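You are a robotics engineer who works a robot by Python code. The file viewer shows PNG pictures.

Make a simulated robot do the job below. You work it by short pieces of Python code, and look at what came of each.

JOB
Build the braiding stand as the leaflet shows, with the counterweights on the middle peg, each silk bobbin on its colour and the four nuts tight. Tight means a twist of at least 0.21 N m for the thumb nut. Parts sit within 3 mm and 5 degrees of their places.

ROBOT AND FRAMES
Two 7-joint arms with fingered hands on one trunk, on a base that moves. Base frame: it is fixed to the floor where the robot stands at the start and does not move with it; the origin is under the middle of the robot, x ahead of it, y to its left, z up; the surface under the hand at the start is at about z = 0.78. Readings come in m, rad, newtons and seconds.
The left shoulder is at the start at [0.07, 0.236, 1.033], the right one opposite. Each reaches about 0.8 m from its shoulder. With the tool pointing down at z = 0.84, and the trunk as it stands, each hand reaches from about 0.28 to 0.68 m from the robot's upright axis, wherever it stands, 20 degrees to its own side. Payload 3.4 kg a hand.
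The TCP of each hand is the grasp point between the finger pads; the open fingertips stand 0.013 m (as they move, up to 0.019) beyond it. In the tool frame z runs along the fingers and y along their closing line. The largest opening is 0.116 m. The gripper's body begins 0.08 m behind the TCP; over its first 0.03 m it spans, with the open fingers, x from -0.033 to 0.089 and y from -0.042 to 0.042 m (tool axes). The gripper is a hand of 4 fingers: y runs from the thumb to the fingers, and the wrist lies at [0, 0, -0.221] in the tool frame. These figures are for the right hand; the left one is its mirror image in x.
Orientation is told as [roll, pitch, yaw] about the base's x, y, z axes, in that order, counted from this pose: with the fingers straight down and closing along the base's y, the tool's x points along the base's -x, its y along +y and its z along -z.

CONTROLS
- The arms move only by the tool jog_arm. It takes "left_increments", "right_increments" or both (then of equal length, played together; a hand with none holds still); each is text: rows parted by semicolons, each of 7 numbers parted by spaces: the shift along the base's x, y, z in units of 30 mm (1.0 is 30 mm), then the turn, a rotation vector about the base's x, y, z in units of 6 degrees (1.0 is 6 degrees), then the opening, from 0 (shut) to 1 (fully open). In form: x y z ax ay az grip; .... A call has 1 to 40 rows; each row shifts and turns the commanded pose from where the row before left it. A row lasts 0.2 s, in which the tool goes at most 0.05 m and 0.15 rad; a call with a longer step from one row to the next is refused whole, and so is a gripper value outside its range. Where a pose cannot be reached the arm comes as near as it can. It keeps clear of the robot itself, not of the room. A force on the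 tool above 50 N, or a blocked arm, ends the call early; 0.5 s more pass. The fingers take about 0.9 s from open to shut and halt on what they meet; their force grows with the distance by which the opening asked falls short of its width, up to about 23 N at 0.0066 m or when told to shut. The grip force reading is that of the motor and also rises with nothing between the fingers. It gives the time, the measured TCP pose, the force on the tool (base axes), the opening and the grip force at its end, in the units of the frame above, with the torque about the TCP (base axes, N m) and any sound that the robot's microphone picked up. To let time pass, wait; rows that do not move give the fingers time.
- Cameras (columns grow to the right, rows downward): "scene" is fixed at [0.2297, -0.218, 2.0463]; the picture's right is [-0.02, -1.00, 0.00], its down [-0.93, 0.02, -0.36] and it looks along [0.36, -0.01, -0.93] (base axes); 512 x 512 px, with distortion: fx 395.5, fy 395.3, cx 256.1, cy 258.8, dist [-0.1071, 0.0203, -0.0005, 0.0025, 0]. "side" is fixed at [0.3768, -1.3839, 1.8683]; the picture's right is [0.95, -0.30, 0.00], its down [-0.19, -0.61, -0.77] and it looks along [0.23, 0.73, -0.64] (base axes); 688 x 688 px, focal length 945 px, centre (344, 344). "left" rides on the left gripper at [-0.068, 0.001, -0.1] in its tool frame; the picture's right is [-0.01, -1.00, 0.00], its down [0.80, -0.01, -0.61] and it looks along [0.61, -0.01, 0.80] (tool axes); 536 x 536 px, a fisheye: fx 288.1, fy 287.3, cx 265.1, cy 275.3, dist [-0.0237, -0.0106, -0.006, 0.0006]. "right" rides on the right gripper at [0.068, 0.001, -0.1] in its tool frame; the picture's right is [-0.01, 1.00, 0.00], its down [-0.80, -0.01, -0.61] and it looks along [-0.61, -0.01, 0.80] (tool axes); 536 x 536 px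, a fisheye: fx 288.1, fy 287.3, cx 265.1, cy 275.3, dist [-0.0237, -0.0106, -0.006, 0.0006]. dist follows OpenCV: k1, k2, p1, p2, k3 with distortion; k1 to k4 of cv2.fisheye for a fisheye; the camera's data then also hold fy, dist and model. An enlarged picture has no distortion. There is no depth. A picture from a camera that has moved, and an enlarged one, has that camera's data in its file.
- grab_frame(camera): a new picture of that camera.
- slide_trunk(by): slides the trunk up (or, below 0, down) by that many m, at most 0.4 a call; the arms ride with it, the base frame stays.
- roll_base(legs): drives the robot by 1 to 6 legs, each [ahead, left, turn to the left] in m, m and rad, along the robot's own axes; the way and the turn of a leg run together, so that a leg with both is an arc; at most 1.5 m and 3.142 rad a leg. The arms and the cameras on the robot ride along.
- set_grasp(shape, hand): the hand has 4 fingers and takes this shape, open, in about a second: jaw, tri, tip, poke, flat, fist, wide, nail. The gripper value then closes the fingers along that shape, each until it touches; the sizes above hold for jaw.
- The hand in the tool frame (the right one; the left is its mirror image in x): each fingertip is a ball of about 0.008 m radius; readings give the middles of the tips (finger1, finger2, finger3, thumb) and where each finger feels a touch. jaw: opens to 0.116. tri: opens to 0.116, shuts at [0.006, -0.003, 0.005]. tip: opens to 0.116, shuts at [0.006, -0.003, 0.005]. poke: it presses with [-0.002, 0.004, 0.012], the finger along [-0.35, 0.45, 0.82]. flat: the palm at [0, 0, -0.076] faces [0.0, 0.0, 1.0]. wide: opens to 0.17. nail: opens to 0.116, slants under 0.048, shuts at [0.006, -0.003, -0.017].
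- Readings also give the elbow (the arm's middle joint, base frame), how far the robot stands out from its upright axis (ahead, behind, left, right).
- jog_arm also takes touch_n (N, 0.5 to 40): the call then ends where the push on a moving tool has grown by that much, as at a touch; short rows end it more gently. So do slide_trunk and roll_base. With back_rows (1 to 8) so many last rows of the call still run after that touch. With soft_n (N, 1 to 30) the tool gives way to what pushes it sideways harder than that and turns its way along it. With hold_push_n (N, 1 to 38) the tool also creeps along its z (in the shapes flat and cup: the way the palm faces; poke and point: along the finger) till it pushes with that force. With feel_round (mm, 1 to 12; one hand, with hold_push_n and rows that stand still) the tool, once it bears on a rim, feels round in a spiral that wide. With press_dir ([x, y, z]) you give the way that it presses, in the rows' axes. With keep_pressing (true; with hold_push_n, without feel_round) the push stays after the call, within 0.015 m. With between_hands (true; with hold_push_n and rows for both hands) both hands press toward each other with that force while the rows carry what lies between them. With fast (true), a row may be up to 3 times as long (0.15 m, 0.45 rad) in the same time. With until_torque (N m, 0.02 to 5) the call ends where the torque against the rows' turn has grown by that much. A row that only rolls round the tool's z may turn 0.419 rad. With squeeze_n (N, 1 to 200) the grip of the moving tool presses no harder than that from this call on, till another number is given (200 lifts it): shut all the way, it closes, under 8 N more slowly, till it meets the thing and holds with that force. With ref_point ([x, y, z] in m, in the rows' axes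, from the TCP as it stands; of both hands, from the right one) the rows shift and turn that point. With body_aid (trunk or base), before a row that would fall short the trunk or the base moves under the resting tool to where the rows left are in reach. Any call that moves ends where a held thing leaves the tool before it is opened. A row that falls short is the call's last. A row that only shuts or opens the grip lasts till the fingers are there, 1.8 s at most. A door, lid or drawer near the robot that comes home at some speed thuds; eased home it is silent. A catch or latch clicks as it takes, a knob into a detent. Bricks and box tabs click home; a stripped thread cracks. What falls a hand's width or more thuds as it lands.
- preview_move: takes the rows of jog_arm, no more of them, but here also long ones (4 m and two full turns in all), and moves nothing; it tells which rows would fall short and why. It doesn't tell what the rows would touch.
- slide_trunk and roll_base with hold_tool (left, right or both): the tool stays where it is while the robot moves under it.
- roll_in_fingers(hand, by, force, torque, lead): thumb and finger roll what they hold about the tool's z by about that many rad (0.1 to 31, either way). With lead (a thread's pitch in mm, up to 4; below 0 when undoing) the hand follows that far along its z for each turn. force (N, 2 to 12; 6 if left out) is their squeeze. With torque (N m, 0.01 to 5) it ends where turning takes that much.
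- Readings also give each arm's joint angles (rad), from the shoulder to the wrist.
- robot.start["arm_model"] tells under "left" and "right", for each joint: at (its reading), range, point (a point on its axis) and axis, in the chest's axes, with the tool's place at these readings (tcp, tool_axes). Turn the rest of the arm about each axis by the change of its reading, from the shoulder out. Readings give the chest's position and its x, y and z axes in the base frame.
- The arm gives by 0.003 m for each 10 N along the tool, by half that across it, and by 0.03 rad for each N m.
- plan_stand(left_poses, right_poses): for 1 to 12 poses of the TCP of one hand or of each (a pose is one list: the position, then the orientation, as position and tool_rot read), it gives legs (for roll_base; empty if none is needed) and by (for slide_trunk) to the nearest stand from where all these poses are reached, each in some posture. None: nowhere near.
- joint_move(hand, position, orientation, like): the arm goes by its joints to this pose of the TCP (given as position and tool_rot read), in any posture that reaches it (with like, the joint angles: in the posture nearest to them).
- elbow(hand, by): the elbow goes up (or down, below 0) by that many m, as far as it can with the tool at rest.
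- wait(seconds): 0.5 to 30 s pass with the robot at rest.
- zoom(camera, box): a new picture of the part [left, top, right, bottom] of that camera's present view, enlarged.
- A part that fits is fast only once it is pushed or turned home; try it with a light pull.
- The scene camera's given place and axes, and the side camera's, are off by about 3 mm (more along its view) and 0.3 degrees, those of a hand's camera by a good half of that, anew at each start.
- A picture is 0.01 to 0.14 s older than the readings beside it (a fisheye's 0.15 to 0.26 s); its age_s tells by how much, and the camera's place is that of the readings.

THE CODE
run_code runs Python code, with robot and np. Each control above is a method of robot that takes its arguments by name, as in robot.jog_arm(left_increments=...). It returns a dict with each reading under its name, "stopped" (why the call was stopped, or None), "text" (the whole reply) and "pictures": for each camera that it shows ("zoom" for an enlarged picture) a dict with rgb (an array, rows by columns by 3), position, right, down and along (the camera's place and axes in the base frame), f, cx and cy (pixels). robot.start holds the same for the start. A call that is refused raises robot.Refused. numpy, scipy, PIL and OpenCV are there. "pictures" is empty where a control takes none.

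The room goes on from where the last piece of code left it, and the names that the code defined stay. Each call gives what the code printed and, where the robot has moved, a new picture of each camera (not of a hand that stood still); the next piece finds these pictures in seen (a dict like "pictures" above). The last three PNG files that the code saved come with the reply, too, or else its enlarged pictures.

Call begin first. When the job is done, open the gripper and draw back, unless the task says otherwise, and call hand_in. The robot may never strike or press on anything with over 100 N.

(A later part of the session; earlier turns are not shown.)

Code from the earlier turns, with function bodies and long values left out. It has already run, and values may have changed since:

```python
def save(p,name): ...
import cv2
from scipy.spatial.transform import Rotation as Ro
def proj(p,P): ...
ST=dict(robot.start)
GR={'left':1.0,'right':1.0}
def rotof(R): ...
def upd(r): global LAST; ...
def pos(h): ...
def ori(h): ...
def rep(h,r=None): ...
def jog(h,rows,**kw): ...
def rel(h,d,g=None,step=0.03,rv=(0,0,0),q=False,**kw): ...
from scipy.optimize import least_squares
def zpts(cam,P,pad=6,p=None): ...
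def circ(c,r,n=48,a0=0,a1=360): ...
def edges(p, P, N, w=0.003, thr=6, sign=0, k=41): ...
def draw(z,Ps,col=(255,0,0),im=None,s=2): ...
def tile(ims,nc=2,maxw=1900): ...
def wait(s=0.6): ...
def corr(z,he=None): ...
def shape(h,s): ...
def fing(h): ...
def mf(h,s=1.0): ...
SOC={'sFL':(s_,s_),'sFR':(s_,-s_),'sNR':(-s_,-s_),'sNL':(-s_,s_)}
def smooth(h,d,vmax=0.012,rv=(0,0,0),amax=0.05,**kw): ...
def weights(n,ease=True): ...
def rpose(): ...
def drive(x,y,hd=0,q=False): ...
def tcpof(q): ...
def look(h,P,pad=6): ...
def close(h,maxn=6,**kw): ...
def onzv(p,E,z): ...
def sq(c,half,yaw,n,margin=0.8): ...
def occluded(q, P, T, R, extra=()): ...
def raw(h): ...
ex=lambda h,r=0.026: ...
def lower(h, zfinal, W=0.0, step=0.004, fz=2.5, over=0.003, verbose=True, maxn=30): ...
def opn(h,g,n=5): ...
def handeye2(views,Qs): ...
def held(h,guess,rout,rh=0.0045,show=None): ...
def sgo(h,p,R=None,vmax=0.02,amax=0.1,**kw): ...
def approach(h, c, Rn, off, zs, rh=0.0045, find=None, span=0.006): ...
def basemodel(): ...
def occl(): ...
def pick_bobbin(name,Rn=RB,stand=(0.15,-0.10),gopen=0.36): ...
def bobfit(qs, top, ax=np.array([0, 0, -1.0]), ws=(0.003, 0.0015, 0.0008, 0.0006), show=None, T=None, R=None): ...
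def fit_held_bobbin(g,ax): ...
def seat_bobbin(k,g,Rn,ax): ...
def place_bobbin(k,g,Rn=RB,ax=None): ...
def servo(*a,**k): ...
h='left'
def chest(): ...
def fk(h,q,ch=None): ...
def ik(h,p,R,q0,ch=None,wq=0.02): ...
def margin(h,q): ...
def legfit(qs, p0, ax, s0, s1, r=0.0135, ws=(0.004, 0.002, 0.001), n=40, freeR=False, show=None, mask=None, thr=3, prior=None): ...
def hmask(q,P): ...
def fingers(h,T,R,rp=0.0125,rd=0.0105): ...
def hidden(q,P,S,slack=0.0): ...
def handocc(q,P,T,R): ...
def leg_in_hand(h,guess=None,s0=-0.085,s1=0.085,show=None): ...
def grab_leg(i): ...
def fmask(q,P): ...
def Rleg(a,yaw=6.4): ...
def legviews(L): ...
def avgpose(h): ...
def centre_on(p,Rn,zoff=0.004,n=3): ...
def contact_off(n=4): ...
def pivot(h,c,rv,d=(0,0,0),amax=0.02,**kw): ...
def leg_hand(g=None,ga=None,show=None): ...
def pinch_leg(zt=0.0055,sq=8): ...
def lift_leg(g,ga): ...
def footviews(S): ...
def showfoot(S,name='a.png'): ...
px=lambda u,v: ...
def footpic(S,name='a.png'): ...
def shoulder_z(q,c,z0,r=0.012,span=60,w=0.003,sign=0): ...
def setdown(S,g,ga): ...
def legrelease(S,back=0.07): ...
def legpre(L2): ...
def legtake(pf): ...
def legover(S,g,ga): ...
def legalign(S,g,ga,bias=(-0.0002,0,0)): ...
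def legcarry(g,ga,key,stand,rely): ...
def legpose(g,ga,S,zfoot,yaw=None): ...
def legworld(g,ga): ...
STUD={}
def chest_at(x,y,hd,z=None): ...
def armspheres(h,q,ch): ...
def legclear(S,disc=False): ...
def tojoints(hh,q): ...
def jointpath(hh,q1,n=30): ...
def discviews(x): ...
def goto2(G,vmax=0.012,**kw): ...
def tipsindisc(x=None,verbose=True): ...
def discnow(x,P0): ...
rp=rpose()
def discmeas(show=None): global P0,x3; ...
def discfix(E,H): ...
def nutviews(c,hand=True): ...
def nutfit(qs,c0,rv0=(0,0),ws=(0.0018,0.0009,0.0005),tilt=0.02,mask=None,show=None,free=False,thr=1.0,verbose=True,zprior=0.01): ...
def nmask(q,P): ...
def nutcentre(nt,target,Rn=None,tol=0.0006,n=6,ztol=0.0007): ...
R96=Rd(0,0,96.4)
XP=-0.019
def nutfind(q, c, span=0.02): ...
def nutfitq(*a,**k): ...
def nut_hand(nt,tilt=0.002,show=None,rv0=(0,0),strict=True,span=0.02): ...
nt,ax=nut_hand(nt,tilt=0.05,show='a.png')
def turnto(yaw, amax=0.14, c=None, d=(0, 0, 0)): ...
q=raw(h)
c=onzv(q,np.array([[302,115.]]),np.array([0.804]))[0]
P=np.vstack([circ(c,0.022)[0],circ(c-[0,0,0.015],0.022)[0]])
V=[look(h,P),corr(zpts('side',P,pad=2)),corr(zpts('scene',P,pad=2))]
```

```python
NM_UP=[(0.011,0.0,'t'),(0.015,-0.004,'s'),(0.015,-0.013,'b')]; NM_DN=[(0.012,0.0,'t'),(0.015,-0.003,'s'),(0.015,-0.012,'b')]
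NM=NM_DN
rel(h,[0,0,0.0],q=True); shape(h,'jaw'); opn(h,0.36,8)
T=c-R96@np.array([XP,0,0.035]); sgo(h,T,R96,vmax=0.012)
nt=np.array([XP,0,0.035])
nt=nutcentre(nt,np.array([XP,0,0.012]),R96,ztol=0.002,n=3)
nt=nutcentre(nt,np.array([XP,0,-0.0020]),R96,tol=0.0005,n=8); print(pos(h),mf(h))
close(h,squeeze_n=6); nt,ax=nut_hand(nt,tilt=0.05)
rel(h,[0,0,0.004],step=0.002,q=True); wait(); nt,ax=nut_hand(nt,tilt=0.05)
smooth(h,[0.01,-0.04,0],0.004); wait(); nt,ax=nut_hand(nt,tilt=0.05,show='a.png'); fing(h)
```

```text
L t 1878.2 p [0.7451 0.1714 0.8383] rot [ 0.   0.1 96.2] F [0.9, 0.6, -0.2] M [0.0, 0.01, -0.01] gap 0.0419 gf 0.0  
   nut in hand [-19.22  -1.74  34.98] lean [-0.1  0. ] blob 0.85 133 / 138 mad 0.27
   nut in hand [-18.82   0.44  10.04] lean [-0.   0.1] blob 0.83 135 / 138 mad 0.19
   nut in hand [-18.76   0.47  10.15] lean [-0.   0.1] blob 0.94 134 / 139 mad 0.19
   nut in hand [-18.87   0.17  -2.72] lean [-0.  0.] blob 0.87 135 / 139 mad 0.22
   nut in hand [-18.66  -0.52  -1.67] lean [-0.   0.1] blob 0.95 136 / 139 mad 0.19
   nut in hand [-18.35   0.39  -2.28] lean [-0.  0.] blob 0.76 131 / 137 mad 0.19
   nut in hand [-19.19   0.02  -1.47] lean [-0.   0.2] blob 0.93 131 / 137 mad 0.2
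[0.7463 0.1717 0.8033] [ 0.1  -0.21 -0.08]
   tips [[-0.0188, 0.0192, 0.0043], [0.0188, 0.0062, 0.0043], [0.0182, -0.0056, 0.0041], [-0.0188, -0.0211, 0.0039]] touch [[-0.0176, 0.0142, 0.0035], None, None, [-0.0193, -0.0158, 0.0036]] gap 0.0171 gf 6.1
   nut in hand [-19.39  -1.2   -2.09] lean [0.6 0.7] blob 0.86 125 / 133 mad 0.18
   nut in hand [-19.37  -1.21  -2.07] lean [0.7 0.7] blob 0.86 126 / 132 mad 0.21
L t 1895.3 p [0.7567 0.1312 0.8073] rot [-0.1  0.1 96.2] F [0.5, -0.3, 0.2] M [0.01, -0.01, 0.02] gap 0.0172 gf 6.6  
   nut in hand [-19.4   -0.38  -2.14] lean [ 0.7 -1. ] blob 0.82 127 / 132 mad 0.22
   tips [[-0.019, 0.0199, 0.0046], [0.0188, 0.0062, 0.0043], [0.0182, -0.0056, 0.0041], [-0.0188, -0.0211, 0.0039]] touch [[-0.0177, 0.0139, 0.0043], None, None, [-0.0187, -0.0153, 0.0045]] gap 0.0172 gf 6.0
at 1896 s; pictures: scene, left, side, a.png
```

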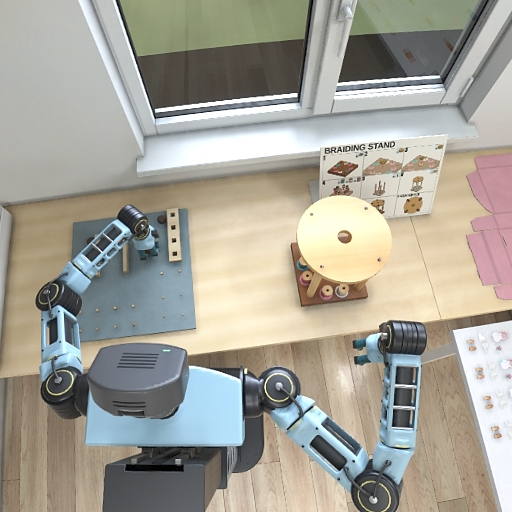

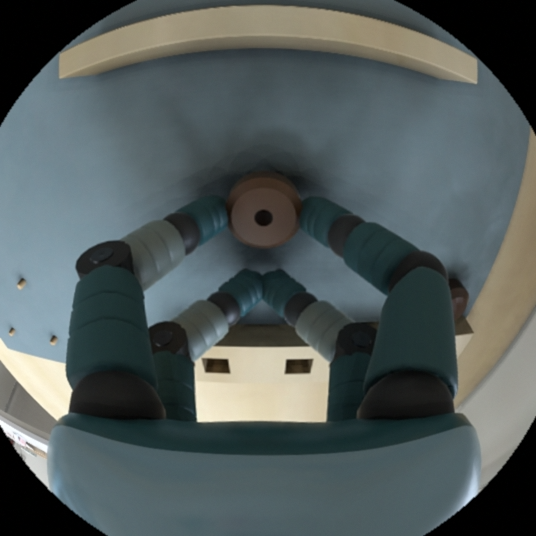

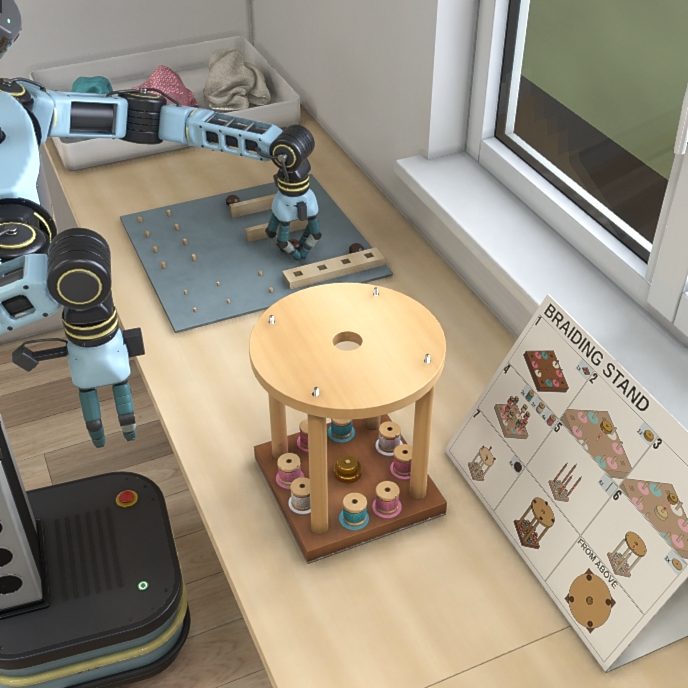

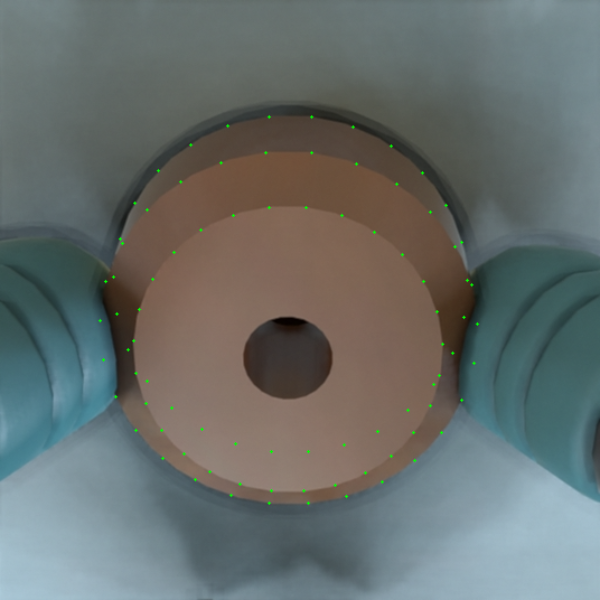

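```python
def T_(name,f):
    global nt,ax
    r=f(); wait(); print(name,r['stopped'] or '',end=''); nt,ax=nut_hand(nt,tilt=0.2,rv0=tuple(np.cross([0,0,-1.],ori(h)@ax)[:2])); tp=np.array(ST['left_fingertips']); print('        tips y',(tp[:,1]*1e3).round(1),'z',(tp[:,2]*1e3).round(1),ST['left_grip_force'])
    assert not r['stopped'] and abs(ax[1])<0.1
for i in range(2):
    T_('x+ 4/row',lambda: smooth(h,[0.03,0,0],0.004))
    T_('x- 4/row',lambda: smooth(h,[-0.03,0,0],0.004))
T_('up 3',lambda: smooth(h,[0,0,0.003],0.003))
T_('dn 3',lambda: smooth(h,[0,0,-0.003],0.003))
T_('x+ 10/row',lambda: smooth(h,[0.03,0,0],0.0101))
T_('x- 10/row',lambda: smooth(h,[-0.03,0,0],0.0101))
save(raw(h)['rgb'],'a.png')
```

```text
L t 1898.7 p [0.7868 0.1313 0.8082] rot [-0.1  0.1 96.2] F [0.1, -0.2, -0.3] M [0.01, 0.02, -0.04] gap 0.0172 gf 5.7  
x+ 4/row    nut in hand [-19.37  -0.35  -2.04] lean [ 0.7 -1. ] blob 0.84 128 / 131 mad 0.19
        tips y [ 19.9   6.2  -5.6 -21.1] z [4.6 4.3 4.1 3.9] 6.3
L t 1902.0 p [0.7564 0.1317 0.8074] rot [-0.1  0.1 96.2] F [0.2, 1.1, -0.7] M [0.01, -0.01, -0.01] gap 0.0172 gf 5.8  
x- 4/row    nut in hand [-19.36  -0.33  -1.97] lean [ 0.7 -1. ] blob 0.83 126 / 132 mad 0.17
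        tips y [ 19.9   6.2  -5.6 -21.1] z [4.6 4.3 4.1 3.9] 6.6
L t 1905.2 p [0.7888 0.1326 0.8079] rot [-0.1  0.1 96.2] F [0.9, 0.0, 0.1] M [-0.02, 0.01, 0.05] gap 0.0172 gf 6.2  
x+ 4/row    nut in hand [-19.37  -0.34  -2.08] lean [ 0.7 -1. ] blob 0.85 127 / 132 mad 0.17
        tips y [ 19.9   6.2  -5.6 -21.1] z [4.6 4.3 4.1 3.9] 5.9
L t 1908.3 p [0.7569 0.131  0.8078] rot [-0.2  0.  96.3] F [-0.4, -0.1, 0.2] M [0.02, -0.01, 0.0] gap 0.0172 gf 6.0  
x- 4/row    nut in hand [-19.37  -0.38  -2.05] lean [ 0.7 -1. ] blob 0.82 128 / 132 mad 0.21
        tips y [ 19.9   6.2  -5.6 -21.1] z [4.6 4.3 4.1 3.9] 5.6
L t 1909.5 p [0.7573 0.1303 0.8117] rot [-0.1  0.  96.3] F [0.1, 0.5, 0.4] M [-0.02, -0.01, 0.03] gap 0.0172 gf 6.2  
up 3    nut in hand [-19.39  -0.39  -2.12] lean [ 0.8 -1.1] blob 0.85 131 / 133 mad 0.18
        tips y [ 19.9   6.2  -5.6 -21.1] z [4.6 4.3 4.1 3.9] 5.8
L t 1910.9 p [0.7594 0.1312 0.8078] rot [-0.1  0.  96.3] F [-0.2, 0.1, 0.1] M [0.01, 0.02, 0.01] gap 0.0172 gf 5.3  
dn 3    nut in hand [-19.37  -0.37  -2.05] lean [ 0.7 -1. ] blob 0.84 126 / 132 mad 0.18
        tips y [ 19.9   6.2  -5.6 -21.1] z [4.6 4.3 4.1 3.9] 6.2
L t 1912.6 p [0.7857 0.133  0.8076] rot [-0.1  0.  96.3] F [0.1, -0.6, -0.9] M [0.02, 0.04, 0.0] gap 0.0172 gf 6.0  
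x+ 10/row    nut in hand [-19.37  -0.38  -2.06] lean [ 0.8 -1. ] blob 0.85 127 / 131 mad 0.19
        tips y [ 19.9   6.2  -5.6 -21.1] z [4.6 4.3 4.1 3.9] 6.1
L t 1914.3 p [0.7565 0.1317 0.8075] rot [-0.2  0.  96.3] F [0.0, -0.2, -0.1] M [0.01, 0.0, 0.03] gap 0.0172 gf 6.3  
x- 10/row    nut in hand [-19.35  -0.37  -1.98] lean [ 0.7 -1. ] blob 0.82 127 / 132 mad 0.17
        tips y [ 19.9   6.2  -5.6 -21.1] z [4.6 4.3 4.1 3.9] 6.0
at 1915 s; pictures: scene, side, a.png
```

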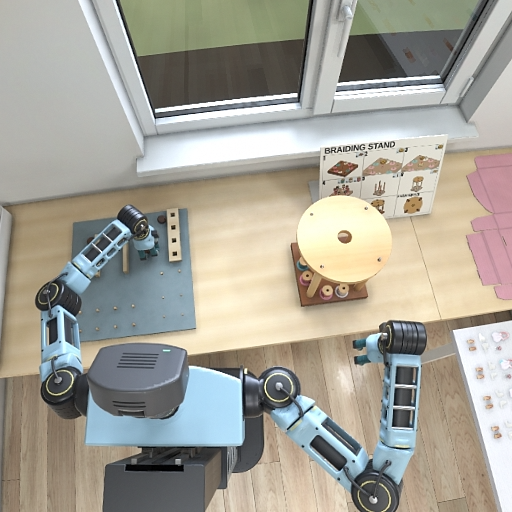

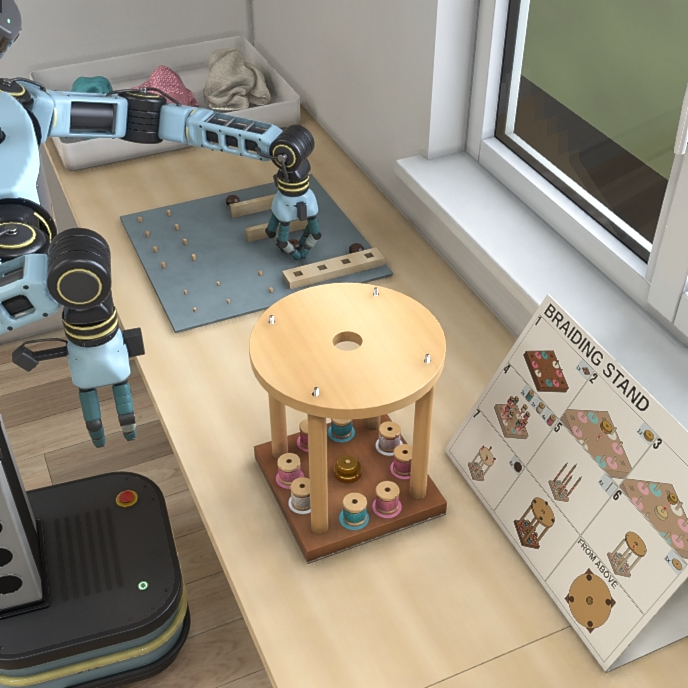

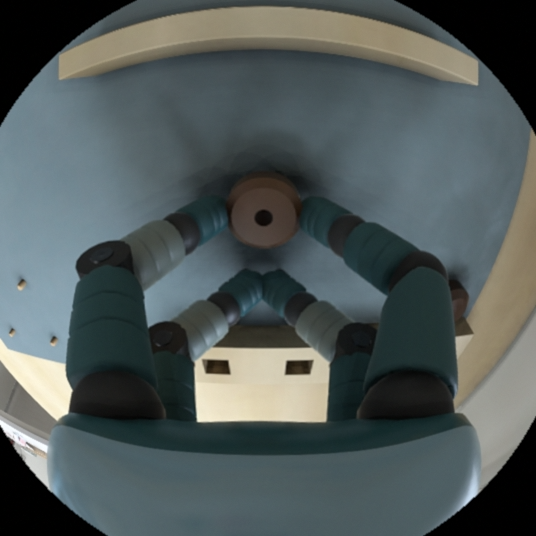

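```python
PROF=[(0.0,0.008),(0.011,0.008),(0.015,0.004),(0.015,-0.005),(0.012,-0.008),(0.0034,-0.008)]   # r, height about the middle; +z is the closed top
def nutgen(qs,c0,a0,ws=(0.002,0.001,0.0006),mask=None,show=None,thr=1.0,verbose=True):
    a0=np.array(a0)/np.linalg.norm(a0); u=np.cross(a0,[1,0.3,0.2]); u/=np.linalg.norm(u); B=np.c_[u,np.cross(a0,u),a0]
    fn=[np.array(v,float)/np.linalg.norm(v) for v in[(0,1),(1,1),(1,0),(1,-1),(0,-1),(0,-1)]]
    x=np.r_[c0,0,0]; x00=x.copy()
    def geo(x,j,a):
        R=B@Ro.from_rotvec([x[3],x[4],0]).as_matrix(); r,z=PROF[j]; N=np.c_[np.cos(a),np.sin(a),0*a]
        return x[:3]+(N*r+[0,0,z])@R.T,N@R.T,np.c_[-np.sin(a),np.cos(a),0*a]@R.T,R[:,2]
    for w in ws:
        D=[]
        for q in qs:
            for j in range(1,6):
                a=np.linspace(0,2*np.pi,56 if j<5 else 20,endpoint=False); P,N,T,az=geo(x,j,a); v=np.array(q['position'])-P; v/=np.linalg.norm(v,axis=1)[:,None]
                f1=((N*fn[j-1][0]+az*fn[j-1][1])*v).sum(1); f2=((N*fn[j][0]+az*fn[j][1])*v).sum(1); m=(np.maximum(f1,f2)>0.25)&((np.minimum(f1,f2)>0.25)|(np.minimum(f1,f2)<0)|(w<0.0008))
                if mask is not None: m&=~mask(q,P)
                if m.sum()<2: continue
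                S=np.cross(T,v); S/=np.linalg.norm(S,axis=1)[:,None]
                E,ok,b=edges(q,P[m],S[m],w=w,thr=thr)
                if ok.sum(): D.append((q,j,a[m][ok],E[ok]))
        def f(x):
            out=[]
            for q,j,a,E in D:
                P,N,T,az=geo(x,j,a); A=np.atleast_2d(proj(q,P)); Bp=np.atleast_2d(proj(q,P+T*0.0005)); t=Bp-A; t/=np.linalg.norm(t,axis=1)[:,None]
                out.append((t[:,0]*(E-A)[:,1]-t[:,1]*(E-A)[:,0])*np.linalg.norm(P.mean(0)-q['position'])/q['f']/0.00008)
            return np.concatenate(out+[(x[:3]-x00[:3])/0.002,x[3:]/0.15])
        so=least_squares(f,x,loss='cauchy',f_scale=1.0 if w<0.0015 else 3,x_scale=[0.001]*3+[0.05]*2); x=so.x
    az=geo(x,1,np.zeros(1))[3]; ni=int((abs(so.fun[:-5])<1.5).sum()); n=len(so.fun)-5
    if show:
        a=np.linspace(0,2*np.pi,28,endpoint=False); P=np.vstack([geo(x,j,a)[0] for j in range(1,6)]); save(tile([cv2.resize(draw(q,P,(0,255,0),s=1),(600,600)) for q in qs],len(qs)),show)
    return x[:3],az,ni,n
def nut_any(m,a,show=None,spread=(0,)):
    # middle m and top axis a in the tool frame
    c=pos(h)+ori(h)@m; q=look(h,c+0.022*np.vstack([np.eye(3),-np.eye(3)])); T,R=tcpof(q); best=None
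    for s in spread:
        a_=Ro.from_rotvec([0,np.radians(s),0]).apply(a); c,az,ni,n=nutgen([q],T+R@m,R@a_,mask=nmask); c,az,ni,n=nutgen([q],c,az,mask=nmask,ws=(0.001,0.0006))
        if best is None or ni>best[2]: best=(c,az,ni,n)
    c,az,ni,n=best
    if show: nutgen([q],c,az,mask=nmask,ws=(0.0004,),show=show)
    m=R.T@(c-T); a=R.T@az; pc=np.array([XP,0,0.0044]); print('   mid',(m*1e3).round(1),'axis',a.round(3),'pinch on band %.1f mm, off diameter %.1f'%((pc-m)@a*1e3,(pc-m)@np.cross(a,[0,1,0])*1e3),'world tilt %.1f'%np.degrees(np.arccos(-az[2])),ni,'/',n); return m,a
m_,a_=nut_any(nt+[0,0,0.008],np.array([0,0,1.]))
r=upd(robot.slide_trunk(by=0.03)); print(r['stopped']); wait(); m_,a_=nut_any(m_,a_)
drive(0.165,-0.33); wait(); m_,a_=nut_any(m_,a_)
r=upd(robot.slide_trunk(by=-0.025)); rep(h); wait(); m_,a_=nut_any(m_,a_,'a.png')
P_=pos(h)+ori(h)@m_; print(P_)
Rn=Ro.from_rotvec(ori(h)[:,1]*np.radians(45)).as_matrix()@ori(h); print(Rn[:,2],Rn[:,0])
q,e=ik(h,P_-Rn@m_,Rn,np.array(ST['left_joint angles'])); print(q.round(2),e,fk(h,q)[2][3])
```

```text
mid [-19.3  -0.5   6. ] axis [ 0.014 -0.018  1.   ] pinch on band -1.6 mm, off diameter -0.3 world tilt 1.4 117 / 127
None
   mid [-19.3  -0.5   5.9] axis [ 0.014 -0.018  1.   ] pinch on band -1.5 mm, off diameter -0.3 world tilt 1.3 120 / 126
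robot [ 0.1668 -0.3264 -0.003 ] 
   mid [-19.3  -0.5   5.9] axis [ 0.013 -0.018  1.   ] pinch on band -1.5 mm, off diameter -0.3 world tilt 1.3 119 / 126
L t 1920.5 p [ 0.7261 -0.1724  0.8138] rot [-0.1 -0.1 95.9] F [0.3, 0.3, 0.1] M [0.01, 0.01, 0.03] gap 0.0172 gf 6.4  
   mid [-19.2  -0.5   6.1] axis [ 0.013 -0.018  1.   ] pinch on band -1.7 mm, off diameter -0.2 world tilt 1.3 113 / 125
[ 0.7246 -0.1525  0.8069]
[ 0.0735 -0.7026 -0.7078] [ 0.0722 -0.7041  0.7064]
[ 0.8   0.68 -0.79  1.21 -1.44  1.28  0.29] 5.839287160490682e-06 [0.4123 0.0621 1.0001]
at 1921 s; pictures: scene, right, left, side, a.png
```

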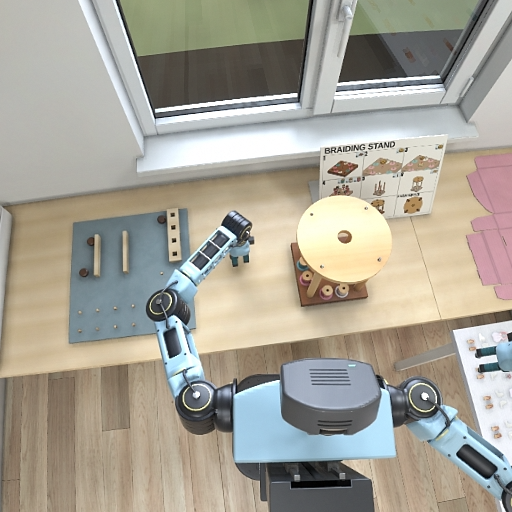

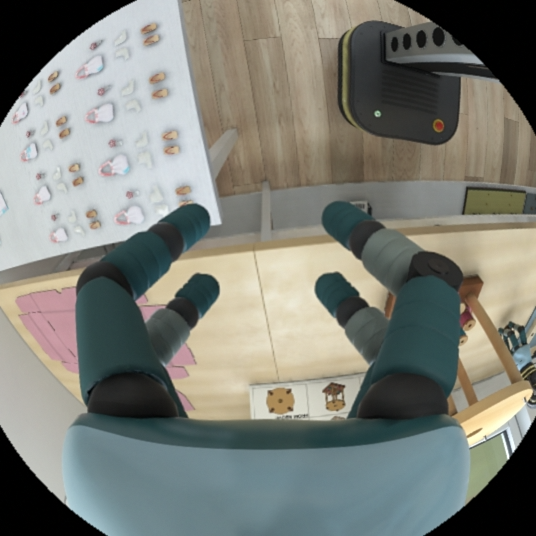

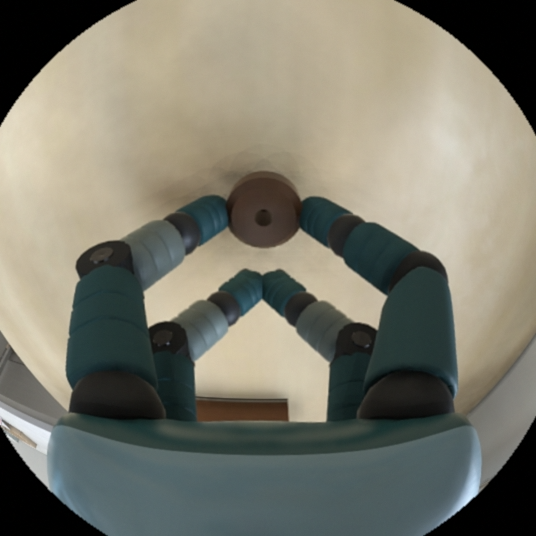

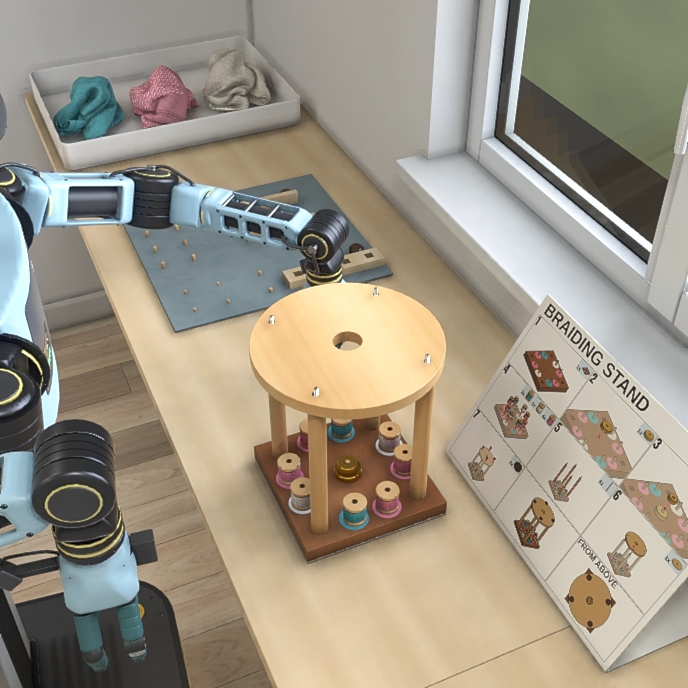

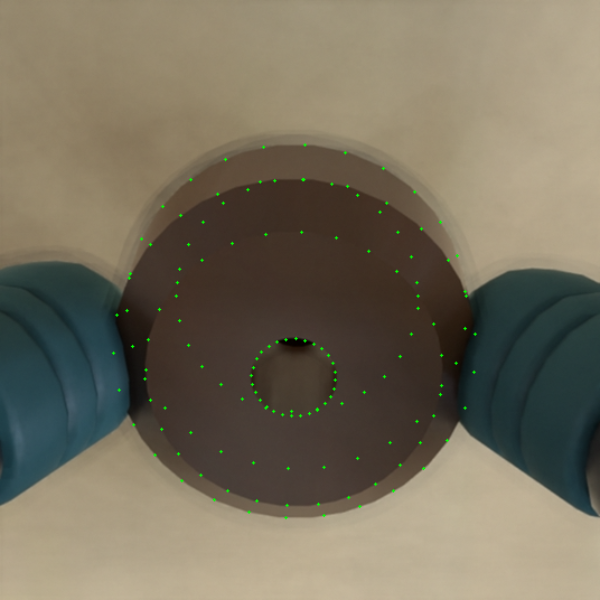

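```python
PC=np.array([XP,0,0.0044])
def pinchpt(): return pos(h)+ori(h)@PC
def pivot_s(c,rv,d=(0,0,0),amax=0.04,vmax=0.006,**kw):
    rv=np.radians(rv); d=np.array(d,float); n=int(np.ceil(max(np.linalg.norm(rv)/amax,np.linalg.norm(d)/vmax,1))); w=weights(n); s=np.r_[0,np.cumsum(w)]; P=pos(h)
    T=[c+Ro.from_rotvec(rv*k).apply(P-c)+d*k for k in s]; rows=[list((T[i+1]-T[i])/0.03)+list(np.degrees(rv)*w[i]/6)+[GR[h]] for i in range(len(w))]
    while rows:
        r=jog(h,rows[:40],**kw); rows=rows[40:]
        if r['stopped']: print('STOP',r['stopped']); break
    return r
Y=ori(h)[:,1].copy(); Y[2]=0; Y/=np.linalg.norm(Y); D_=np.cross(Y,[0,0,1.]); print(D_)
r=pivot_s(pinchpt(),Y*50,d=-D_*0.02+[0,0,0.801-pinchpt()[2]]); rep(h); wait(); m_,a_=nut_any(m_,a_); print(pinchpt())
for i in range(12):
    F=mf(h,0.5); print(pinchpt().round(4),F)
    if F[2]>2: break
    rel(h,[0,0,-0.0015 if pinchpt()[2]>0.7975 else -0.0008],q=True)
m_,a_=nut_any(m_,a_,'a.png')
```

```text
[-0.103   0.9947  0.    ]
L t 1926.3 p [ 0.7268 -0.1817  0.818 ] rot [-0.3 50.  96. ] F [0.1, -0.7, 0.2] M [0.02, 0.02, 0.02] gap 0.0172 gf 6.4  
   mid [-19.2  -0.5   6.1] axis [ 0.013 -0.02   1.   ] pinch on band -1.7 mm, off diameter -0.3 world tilt 50.8 116 / 129
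[ 0.726  -0.173   0.8005]
[ 0.726  -0.173   0.8005] [-0.11  0.31 -0.25]
[ 0.7252 -0.1737  0.7984] [ 0.09 -0.17 -0.04]
[ 0.7256 -0.1744  0.7986] [0.11 0.15 0.28]
[ 0.7253 -0.1718  0.7965] [0.1  0.11 0.41]
[ 0.7252 -0.1712  0.7961] [ 0.16 -0.06  0.27]
[ 0.7257 -0.1735  0.7953] [-0.56 -0.61  2.51]
   mid [-19.   -0.5   5.6] axis [-0.026 -0.018  0.999] pinch on band -1.2 mm, off diameter 0.1 world tilt 48.5 113 / 126
at 1933 s; pictures: scene, left, side, a.png
```

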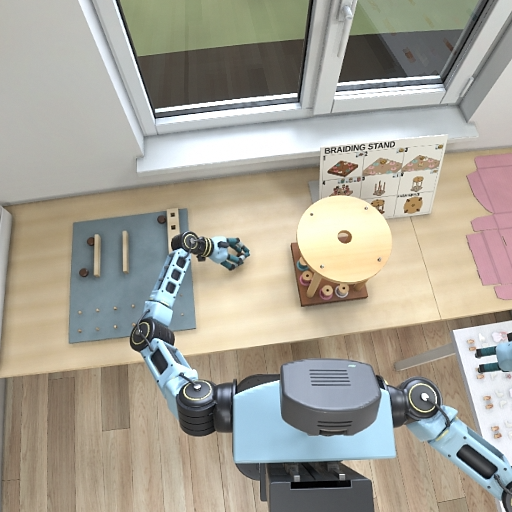

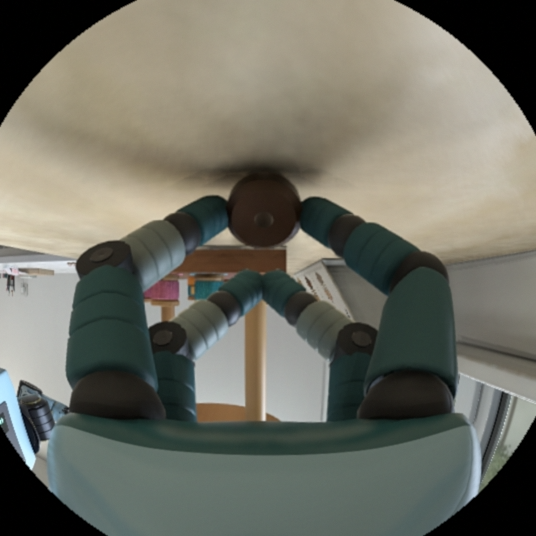

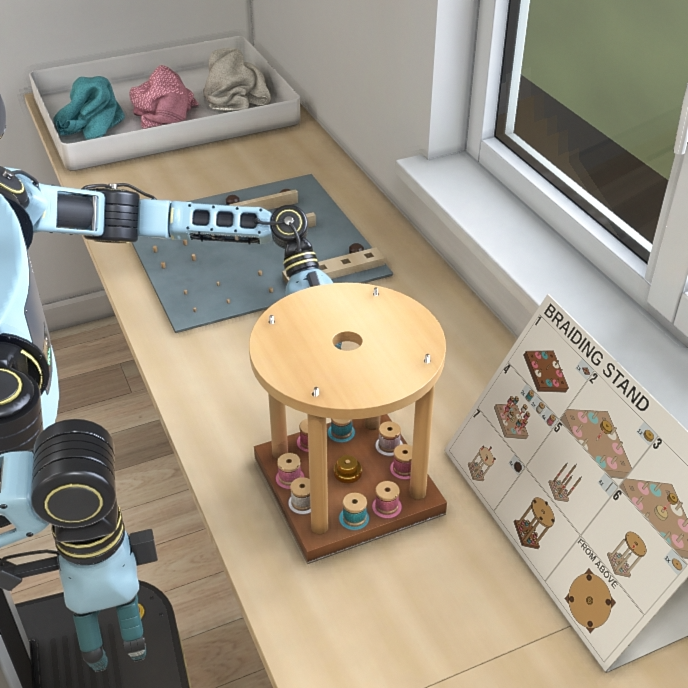

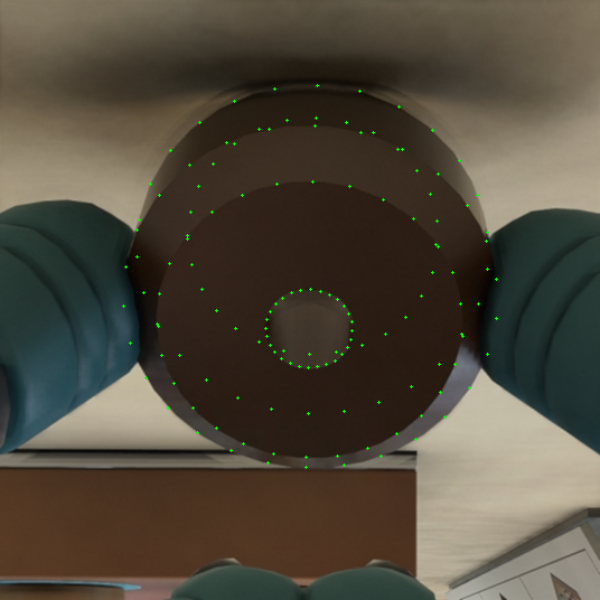

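```python
def tiltnow(a): 
    az=ori(h)@a; return np.degrees(np.arctan2(-az@D_,-az[2]))
for i in range(6):
    F=mf(h,0.5); dz=np.clip((F[2]-2.0)*0.0003,-0.0006,0.0006)
    rel(h,D_*0.002+[0,0,dz],step=0.001,q=True); F=mf(h,0.5)
    m_,a_=nut_any(m_,a_,spread=(0,6,12)); th=tiltnow(a_); print(i,pinchpt().round(4),F,'tilt',round(th,1))
    if abs((PC-m_)@a_+0.0005)>0.003 or abs((PC-m_)@np.cross(a_,[0,1,0]))>0.002: break
m_,a_=nut_any(m_,a_,'a.png')
```

```text
mid [-18.7  -0.6   5.6] axis [ 0.045 -0.02   0.999] pinch on band -1.2 mm, off diameter 0.3 world tilt 52.6 113 / 128
0 [ 0.7254 -0.1712  0.7956] [-0.07 -1.1   2.75] tilt 52.5
   mid [-18.2  -1.1   5.9] axis [ 0.145 -0.007  0.989] pinch on band -1.6 mm, off diameter 0.6 world tilt 58.4 111 / 121
1 [ 0.7247 -0.1698  0.7946] [ 0.44 -1.24  2.56] tilt 58.5
   mid [-17.8  -1.    5.8] axis [ 0.159 -0.007  0.987] pinch on band -1.6 mm, off diameter 0.9 world tilt 59.2 111 / 123
2 [ 0.7256 -0.1666  0.7946] [ 0.06 -1.14  3.4 ] tilt 59.2
   mid [-17.4  -1.    5.8] axis [ 0.272 -0.005  0.962] pinch on band -1.8 mm, off diameter 1.1 world tilt 65.8 113 / 122
3 [ 0.7247 -0.1646  0.7952] [-0.11 -1.6   2.25] tilt 65.7
   mid [-17.7  -1.1   5.9] axis [ 0.235 -0.007  0.972] pinch on band -1.7 mm, off diameter 0.9 world tilt 63.6 111 / 121
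4 [ 0.7247 -0.1617  0.7965] [-0.15  0.2   0.16] tilt 63.6
   mid [-17.7  -1.1   5.9] axis [ 0.234 -0.007  0.972] pinch on band -1.7 mm, off diameter 0.9 world tilt 63.6 115 / 126
5 [ 0.7246 -0.1606  0.7956] [-0.43 -0.07 -0.1 ] tilt 63.5
   mid [-17.7  -1.1   5.8] axis [ 0.236 -0.007  0.972] pinch on band -1.6 mm, off diameter 0.9 world tilt 63.7 111 / 127
at 1944 s; pictures: scene, left, side, a.png
```

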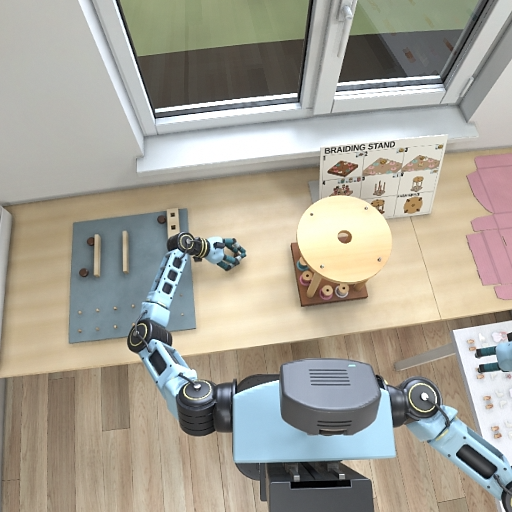

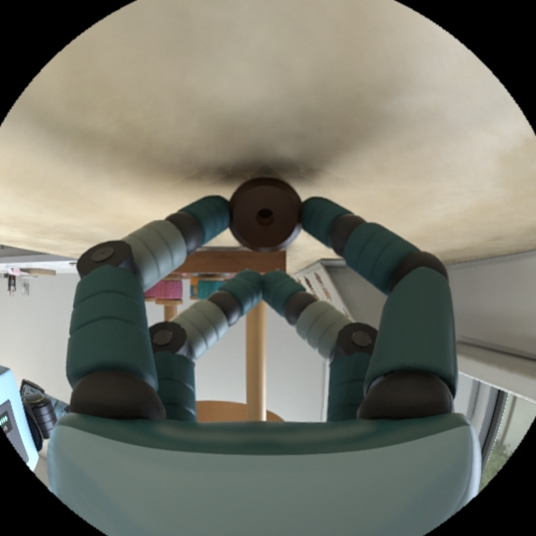

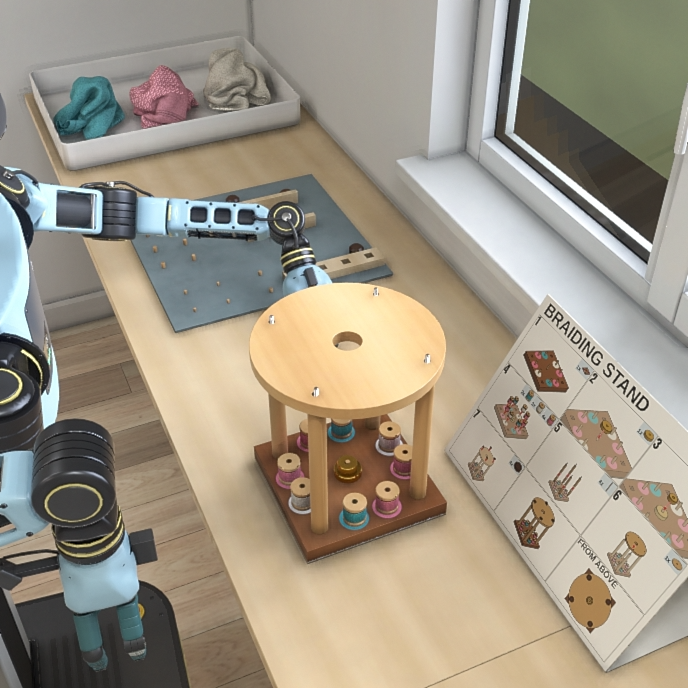

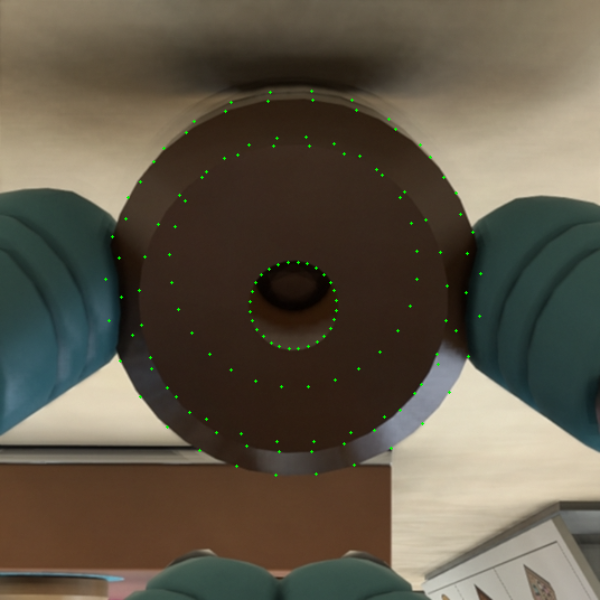

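```python
for i in range(16):
    F=mf(h,0.7)
    if F[2]<1.3:
        rel(h,[0,0,-0.0006],q=True); continue
    rel(h,D_*0.0015+[0,0,0.0002*(F[2]>2.8)],step=0.00075,q=True); F=mf(h,0.5)
    m_,a_=nut_any(m_,a_,spread=(0,6,12)); th=tiltnow(a_); print(i,pinchpt().round(4),F,'tilt',round(th,1))
    if abs((PC-m_)@a_+0.0005)>0.003 or abs((PC-m_)@np.cross(a_,[0,1,0]))>0.0026 or th>86: break
m_,a_=nut_any(m_,a_,'a.png')
```

```text
mid [-16.9  -0.6   5.1] axis [ 0.308 -0.015  0.951] pinch on band -1.3 mm, off diameter 1.8 world tilt 68.0 112 / 131
2 [ 0.7249 -0.1592  0.7943] [-0.37 -0.9   3.37] tilt 68.0
   mid [-16.6   0.7   4.5] axis [ 0.236 -0.01   0.972] pinch on band -0.7 mm, off diameter 2.3 world tilt 63.7 110 / 125
3 [ 0.7238 -0.1572  0.7925] [ 0.14 -0.1   1.59] tilt 63.5
   mid [-16.5   0.6   4.3] axis [ 0.293 -0.01   0.956] pinch on band -0.6 mm, off diameter 2.5 world tilt 67.1 109 / 124
4 [ 0.723  -0.1571  0.7928] [-0.26 -0.23  2.35] tilt 67.0
   mid [-16.5   0.5   4.1] axis [ 0.395 -0.017  0.918] pinch on band -0.7 mm, off diameter 2.4 world tilt 73.3 113 / 124
5 [ 0.7242 -0.1553  0.7932] [ 0.68 -0.2   2.33] tilt 73.3
   mid [-16.4   0.5   3.8] axis [ 0.462 -0.019  0.887] pinch on band -0.6 mm, off diameter 2.6 world tilt 77.6 117 / 128
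6 [ 0.7231 -0.1541  0.7934] [ 0.12 -0.46  2.22] tilt 77.5
   mid [-16.    0.5   4. ] axis [ 0.468 -0.008  0.884] pinch on band -1.0 mm, off diameter 2.8 world tilt 77.9 116 / 127
7 [ 0.7227 -0.1503  0.7938] [ 0.29 -0.77  0.84] tilt 77.9
   mid [-16.    0.5   3.9] axis [ 0.468 -0.007  0.883] pinch on band -1.0 mm, off diameter 2.9 world tilt 77.9 118 / 126
at 1960 s; pictures: scene, left, side, a.png
```

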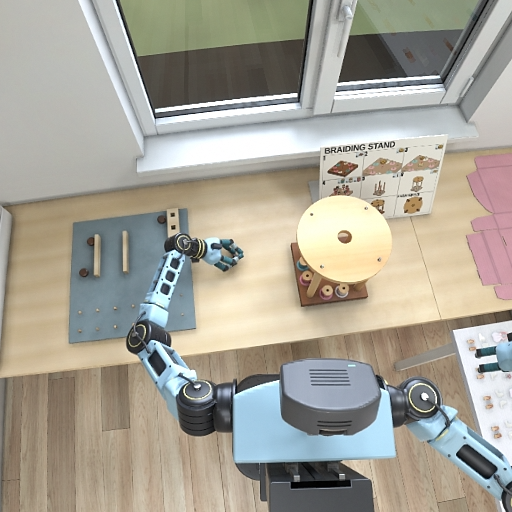

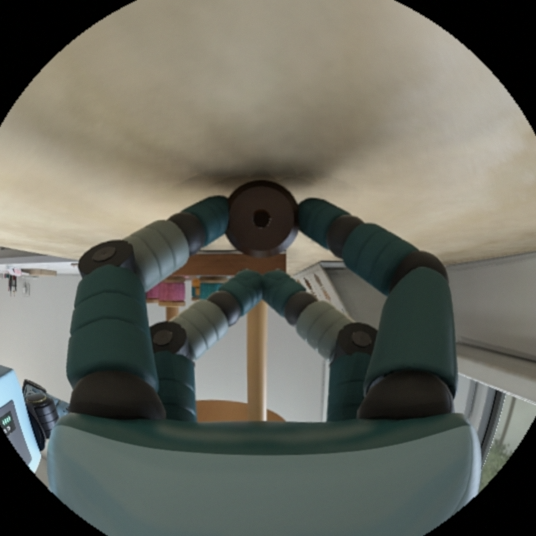

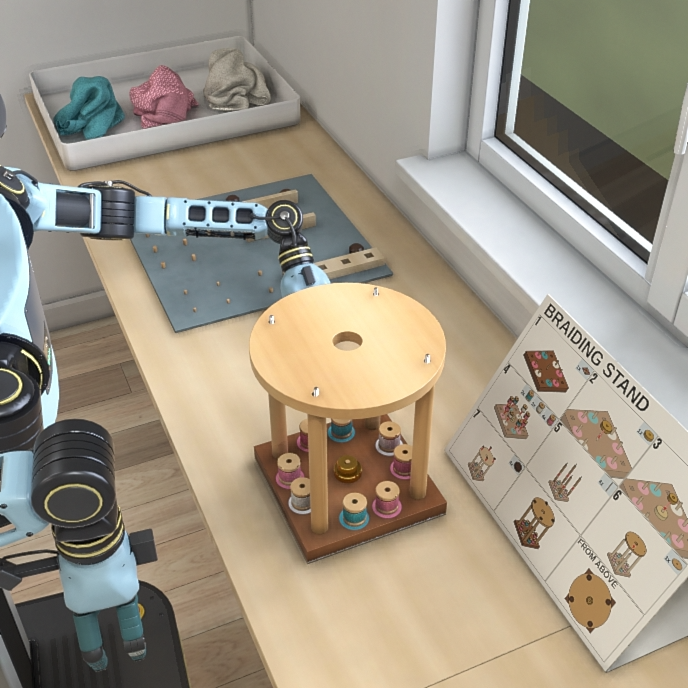

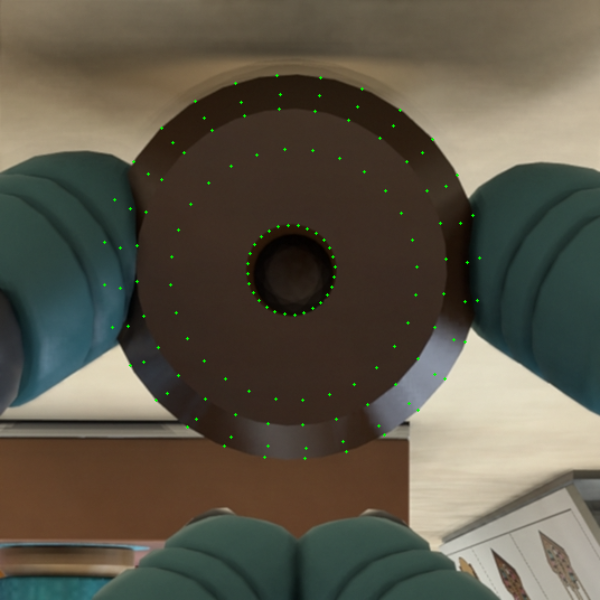

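```python
cm=pos(h)+ori(h)@m_
r=pivot_s(cm-[0,0,0.015],Y*5,amax=0.02); F=mf(h,0.7); m_,a_=nut_any(m_,a_,spread=(0,5)); print(F,tiltnow(a_),pos(h)+ori(h)@m_)
opn(h,0.29,8); wait(1.0); fing(h)
m_,a_=nut_any(m_,a_,'a.png',spread=(0,5,10)); print(tiltnow(a_),pos(h)+ori(h)@m_)
```

```text
mid [-16.7   0.5   4.3] axis [ 0.376 -0.016  0.927] pinch on band -0.8 mm, off diameter 2.1 world tilt 77.3 109 / 125
[ 0.   -0.01 -0.14] 77.36666870774565 [ 0.7212 -0.152   0.7958]
   tips [[-0.0195, 0.0256, 0.004], [0.0189, 0.0234, 0.005], [0.0184, -0.0253, 0.0048], [-0.0178, -0.0251, 0.0055]] touch None gap 0.033 gf 0.0
   mid [-18.9   0.5   1.8] axis [ 0.575 -0.018  0.818] pinch on band 2.1 mm, off diameter 1.5 world tilt 90.3 122 / 126
90.38251094988843 [ 0.7209 -0.1487  0.7954]
at 1967 s; pictures: scene, left, side, a.png
```

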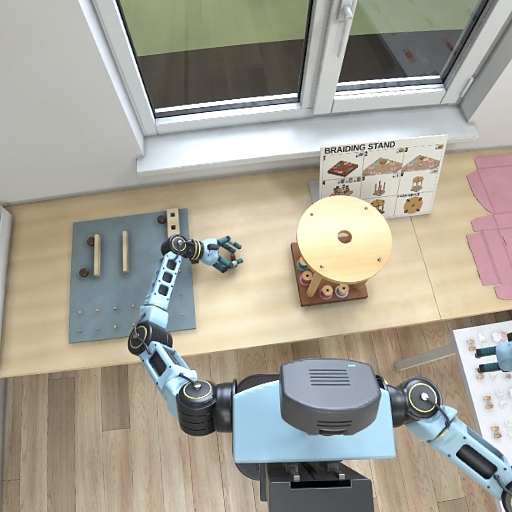

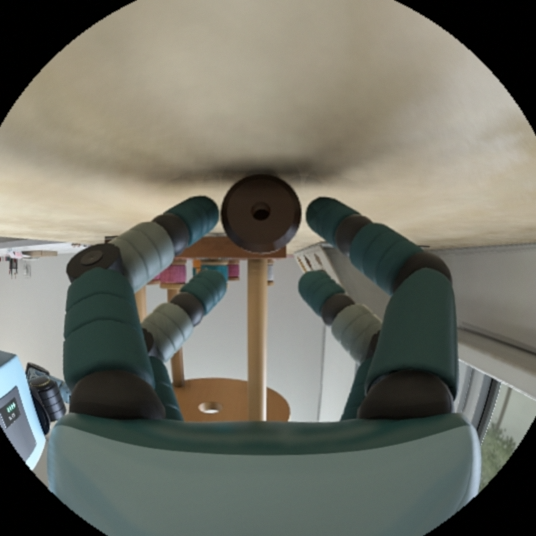

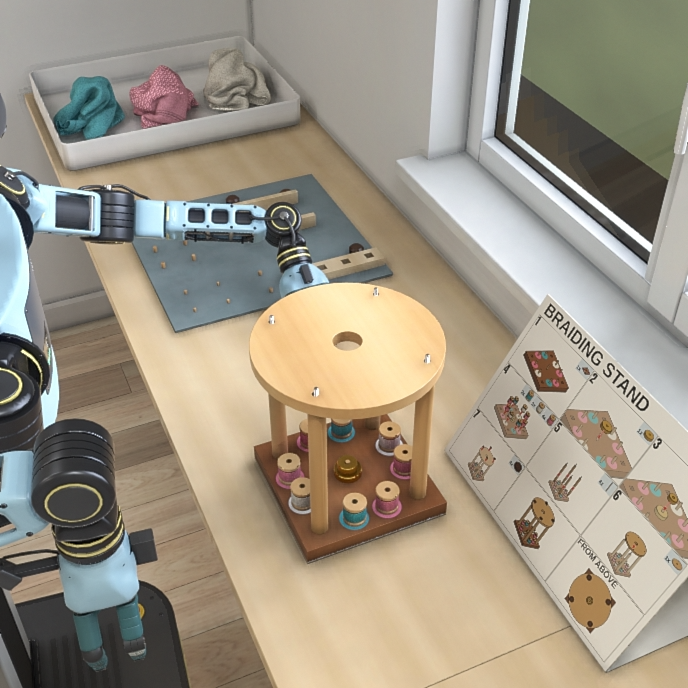

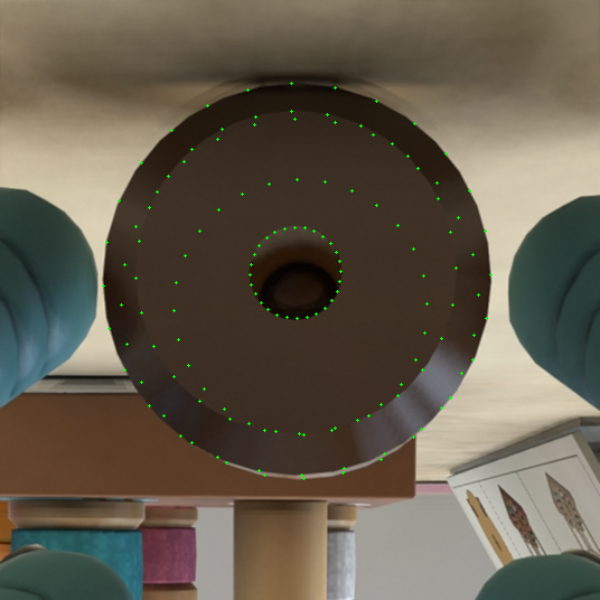

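```python
opn(h,0.33,5); cm=pos(h)+ori(h)@m_; aw=ori(h)@a_
r=pivot_s(cm,-Y*55,d=[0,0,0.001]); wait()
m_=ori(h).T@(cm-pos(h)); a_=ori(h).T@aw
for k in range(7):
    m_,a_=nut_any(m_,a_); e=m_-0.0005*a_-PC
    if abs(e[0])<0.0006 and abs(e[2])<0.0006 and abs(e[1])<0.001: break
    e*=0.7 if np.linalg.norm(e)<0.002 else 1; rel(h,ori(h)@e,q=True); m_=m_-e; wait()
close(h,squeeze_n=6); m_,a_=nut_any(m_,a_)
rel(h,[0,0,0.003],step=0.0015,q=True); wait(); m_,a_=nut_any(m_,a_,'a.png')
```

```text
mid [-20.1  -0.2   1.4] axis [ 1.    -0.008  0.028] pinch on band 1.2 mm, off diameter 3.0 world tilt 88.4 70 / 112
   mid [-18.9  -0.3   3.6] axis [ 1.    -0.011  0.027] pinch on band -0.1 mm, off diameter 0.8 world tilt 88.4 74 / 113
   mid [-17.9  -0.4   5.1] axis [ 1.    -0.008  0.026] pinch on band -1.2 mm, off diameter -0.7 world tilt 88.4 75 / 118
   mid [-17.7   0.6   4.7] axis [ 1.    -0.006  0.027] pinch on band -1.3 mm, off diameter -0.3 world tilt 88.5 81 / 117
   mid [-18.4   0.3   4. ] axis [ 1.    -0.008  0.027] pinch on band -0.5 mm, off diameter 0.4 world tilt 88.5 71 / 114
   tips [[-0.0191, 0.0213, 0.0052], [0.0187, 0.0068, 0.004], [0.0192, -0.0055, 0.0039], [-0.0178, -0.0195, 0.0055]] touch [[-0.0192, 0.0157, 0.0049], None, None, [-0.0181, -0.0129, 0.0048]] gap 0.0147 gf 5.6
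   mid [-18.9   1.    4.1] axis [ 1.    -0.009  0.027] pinch on band -0.1 mm, off diameter 0.3 world tilt 88.4 75 / 117
   mid [-18.8   1.    4.2] axis [ 1.    -0.011  0.029] pinch on band -0.2 mm, off diameter 0.2 world tilt 88.4 71 / 117
at 1984 s; pictures: scene, left, side, a.png
```

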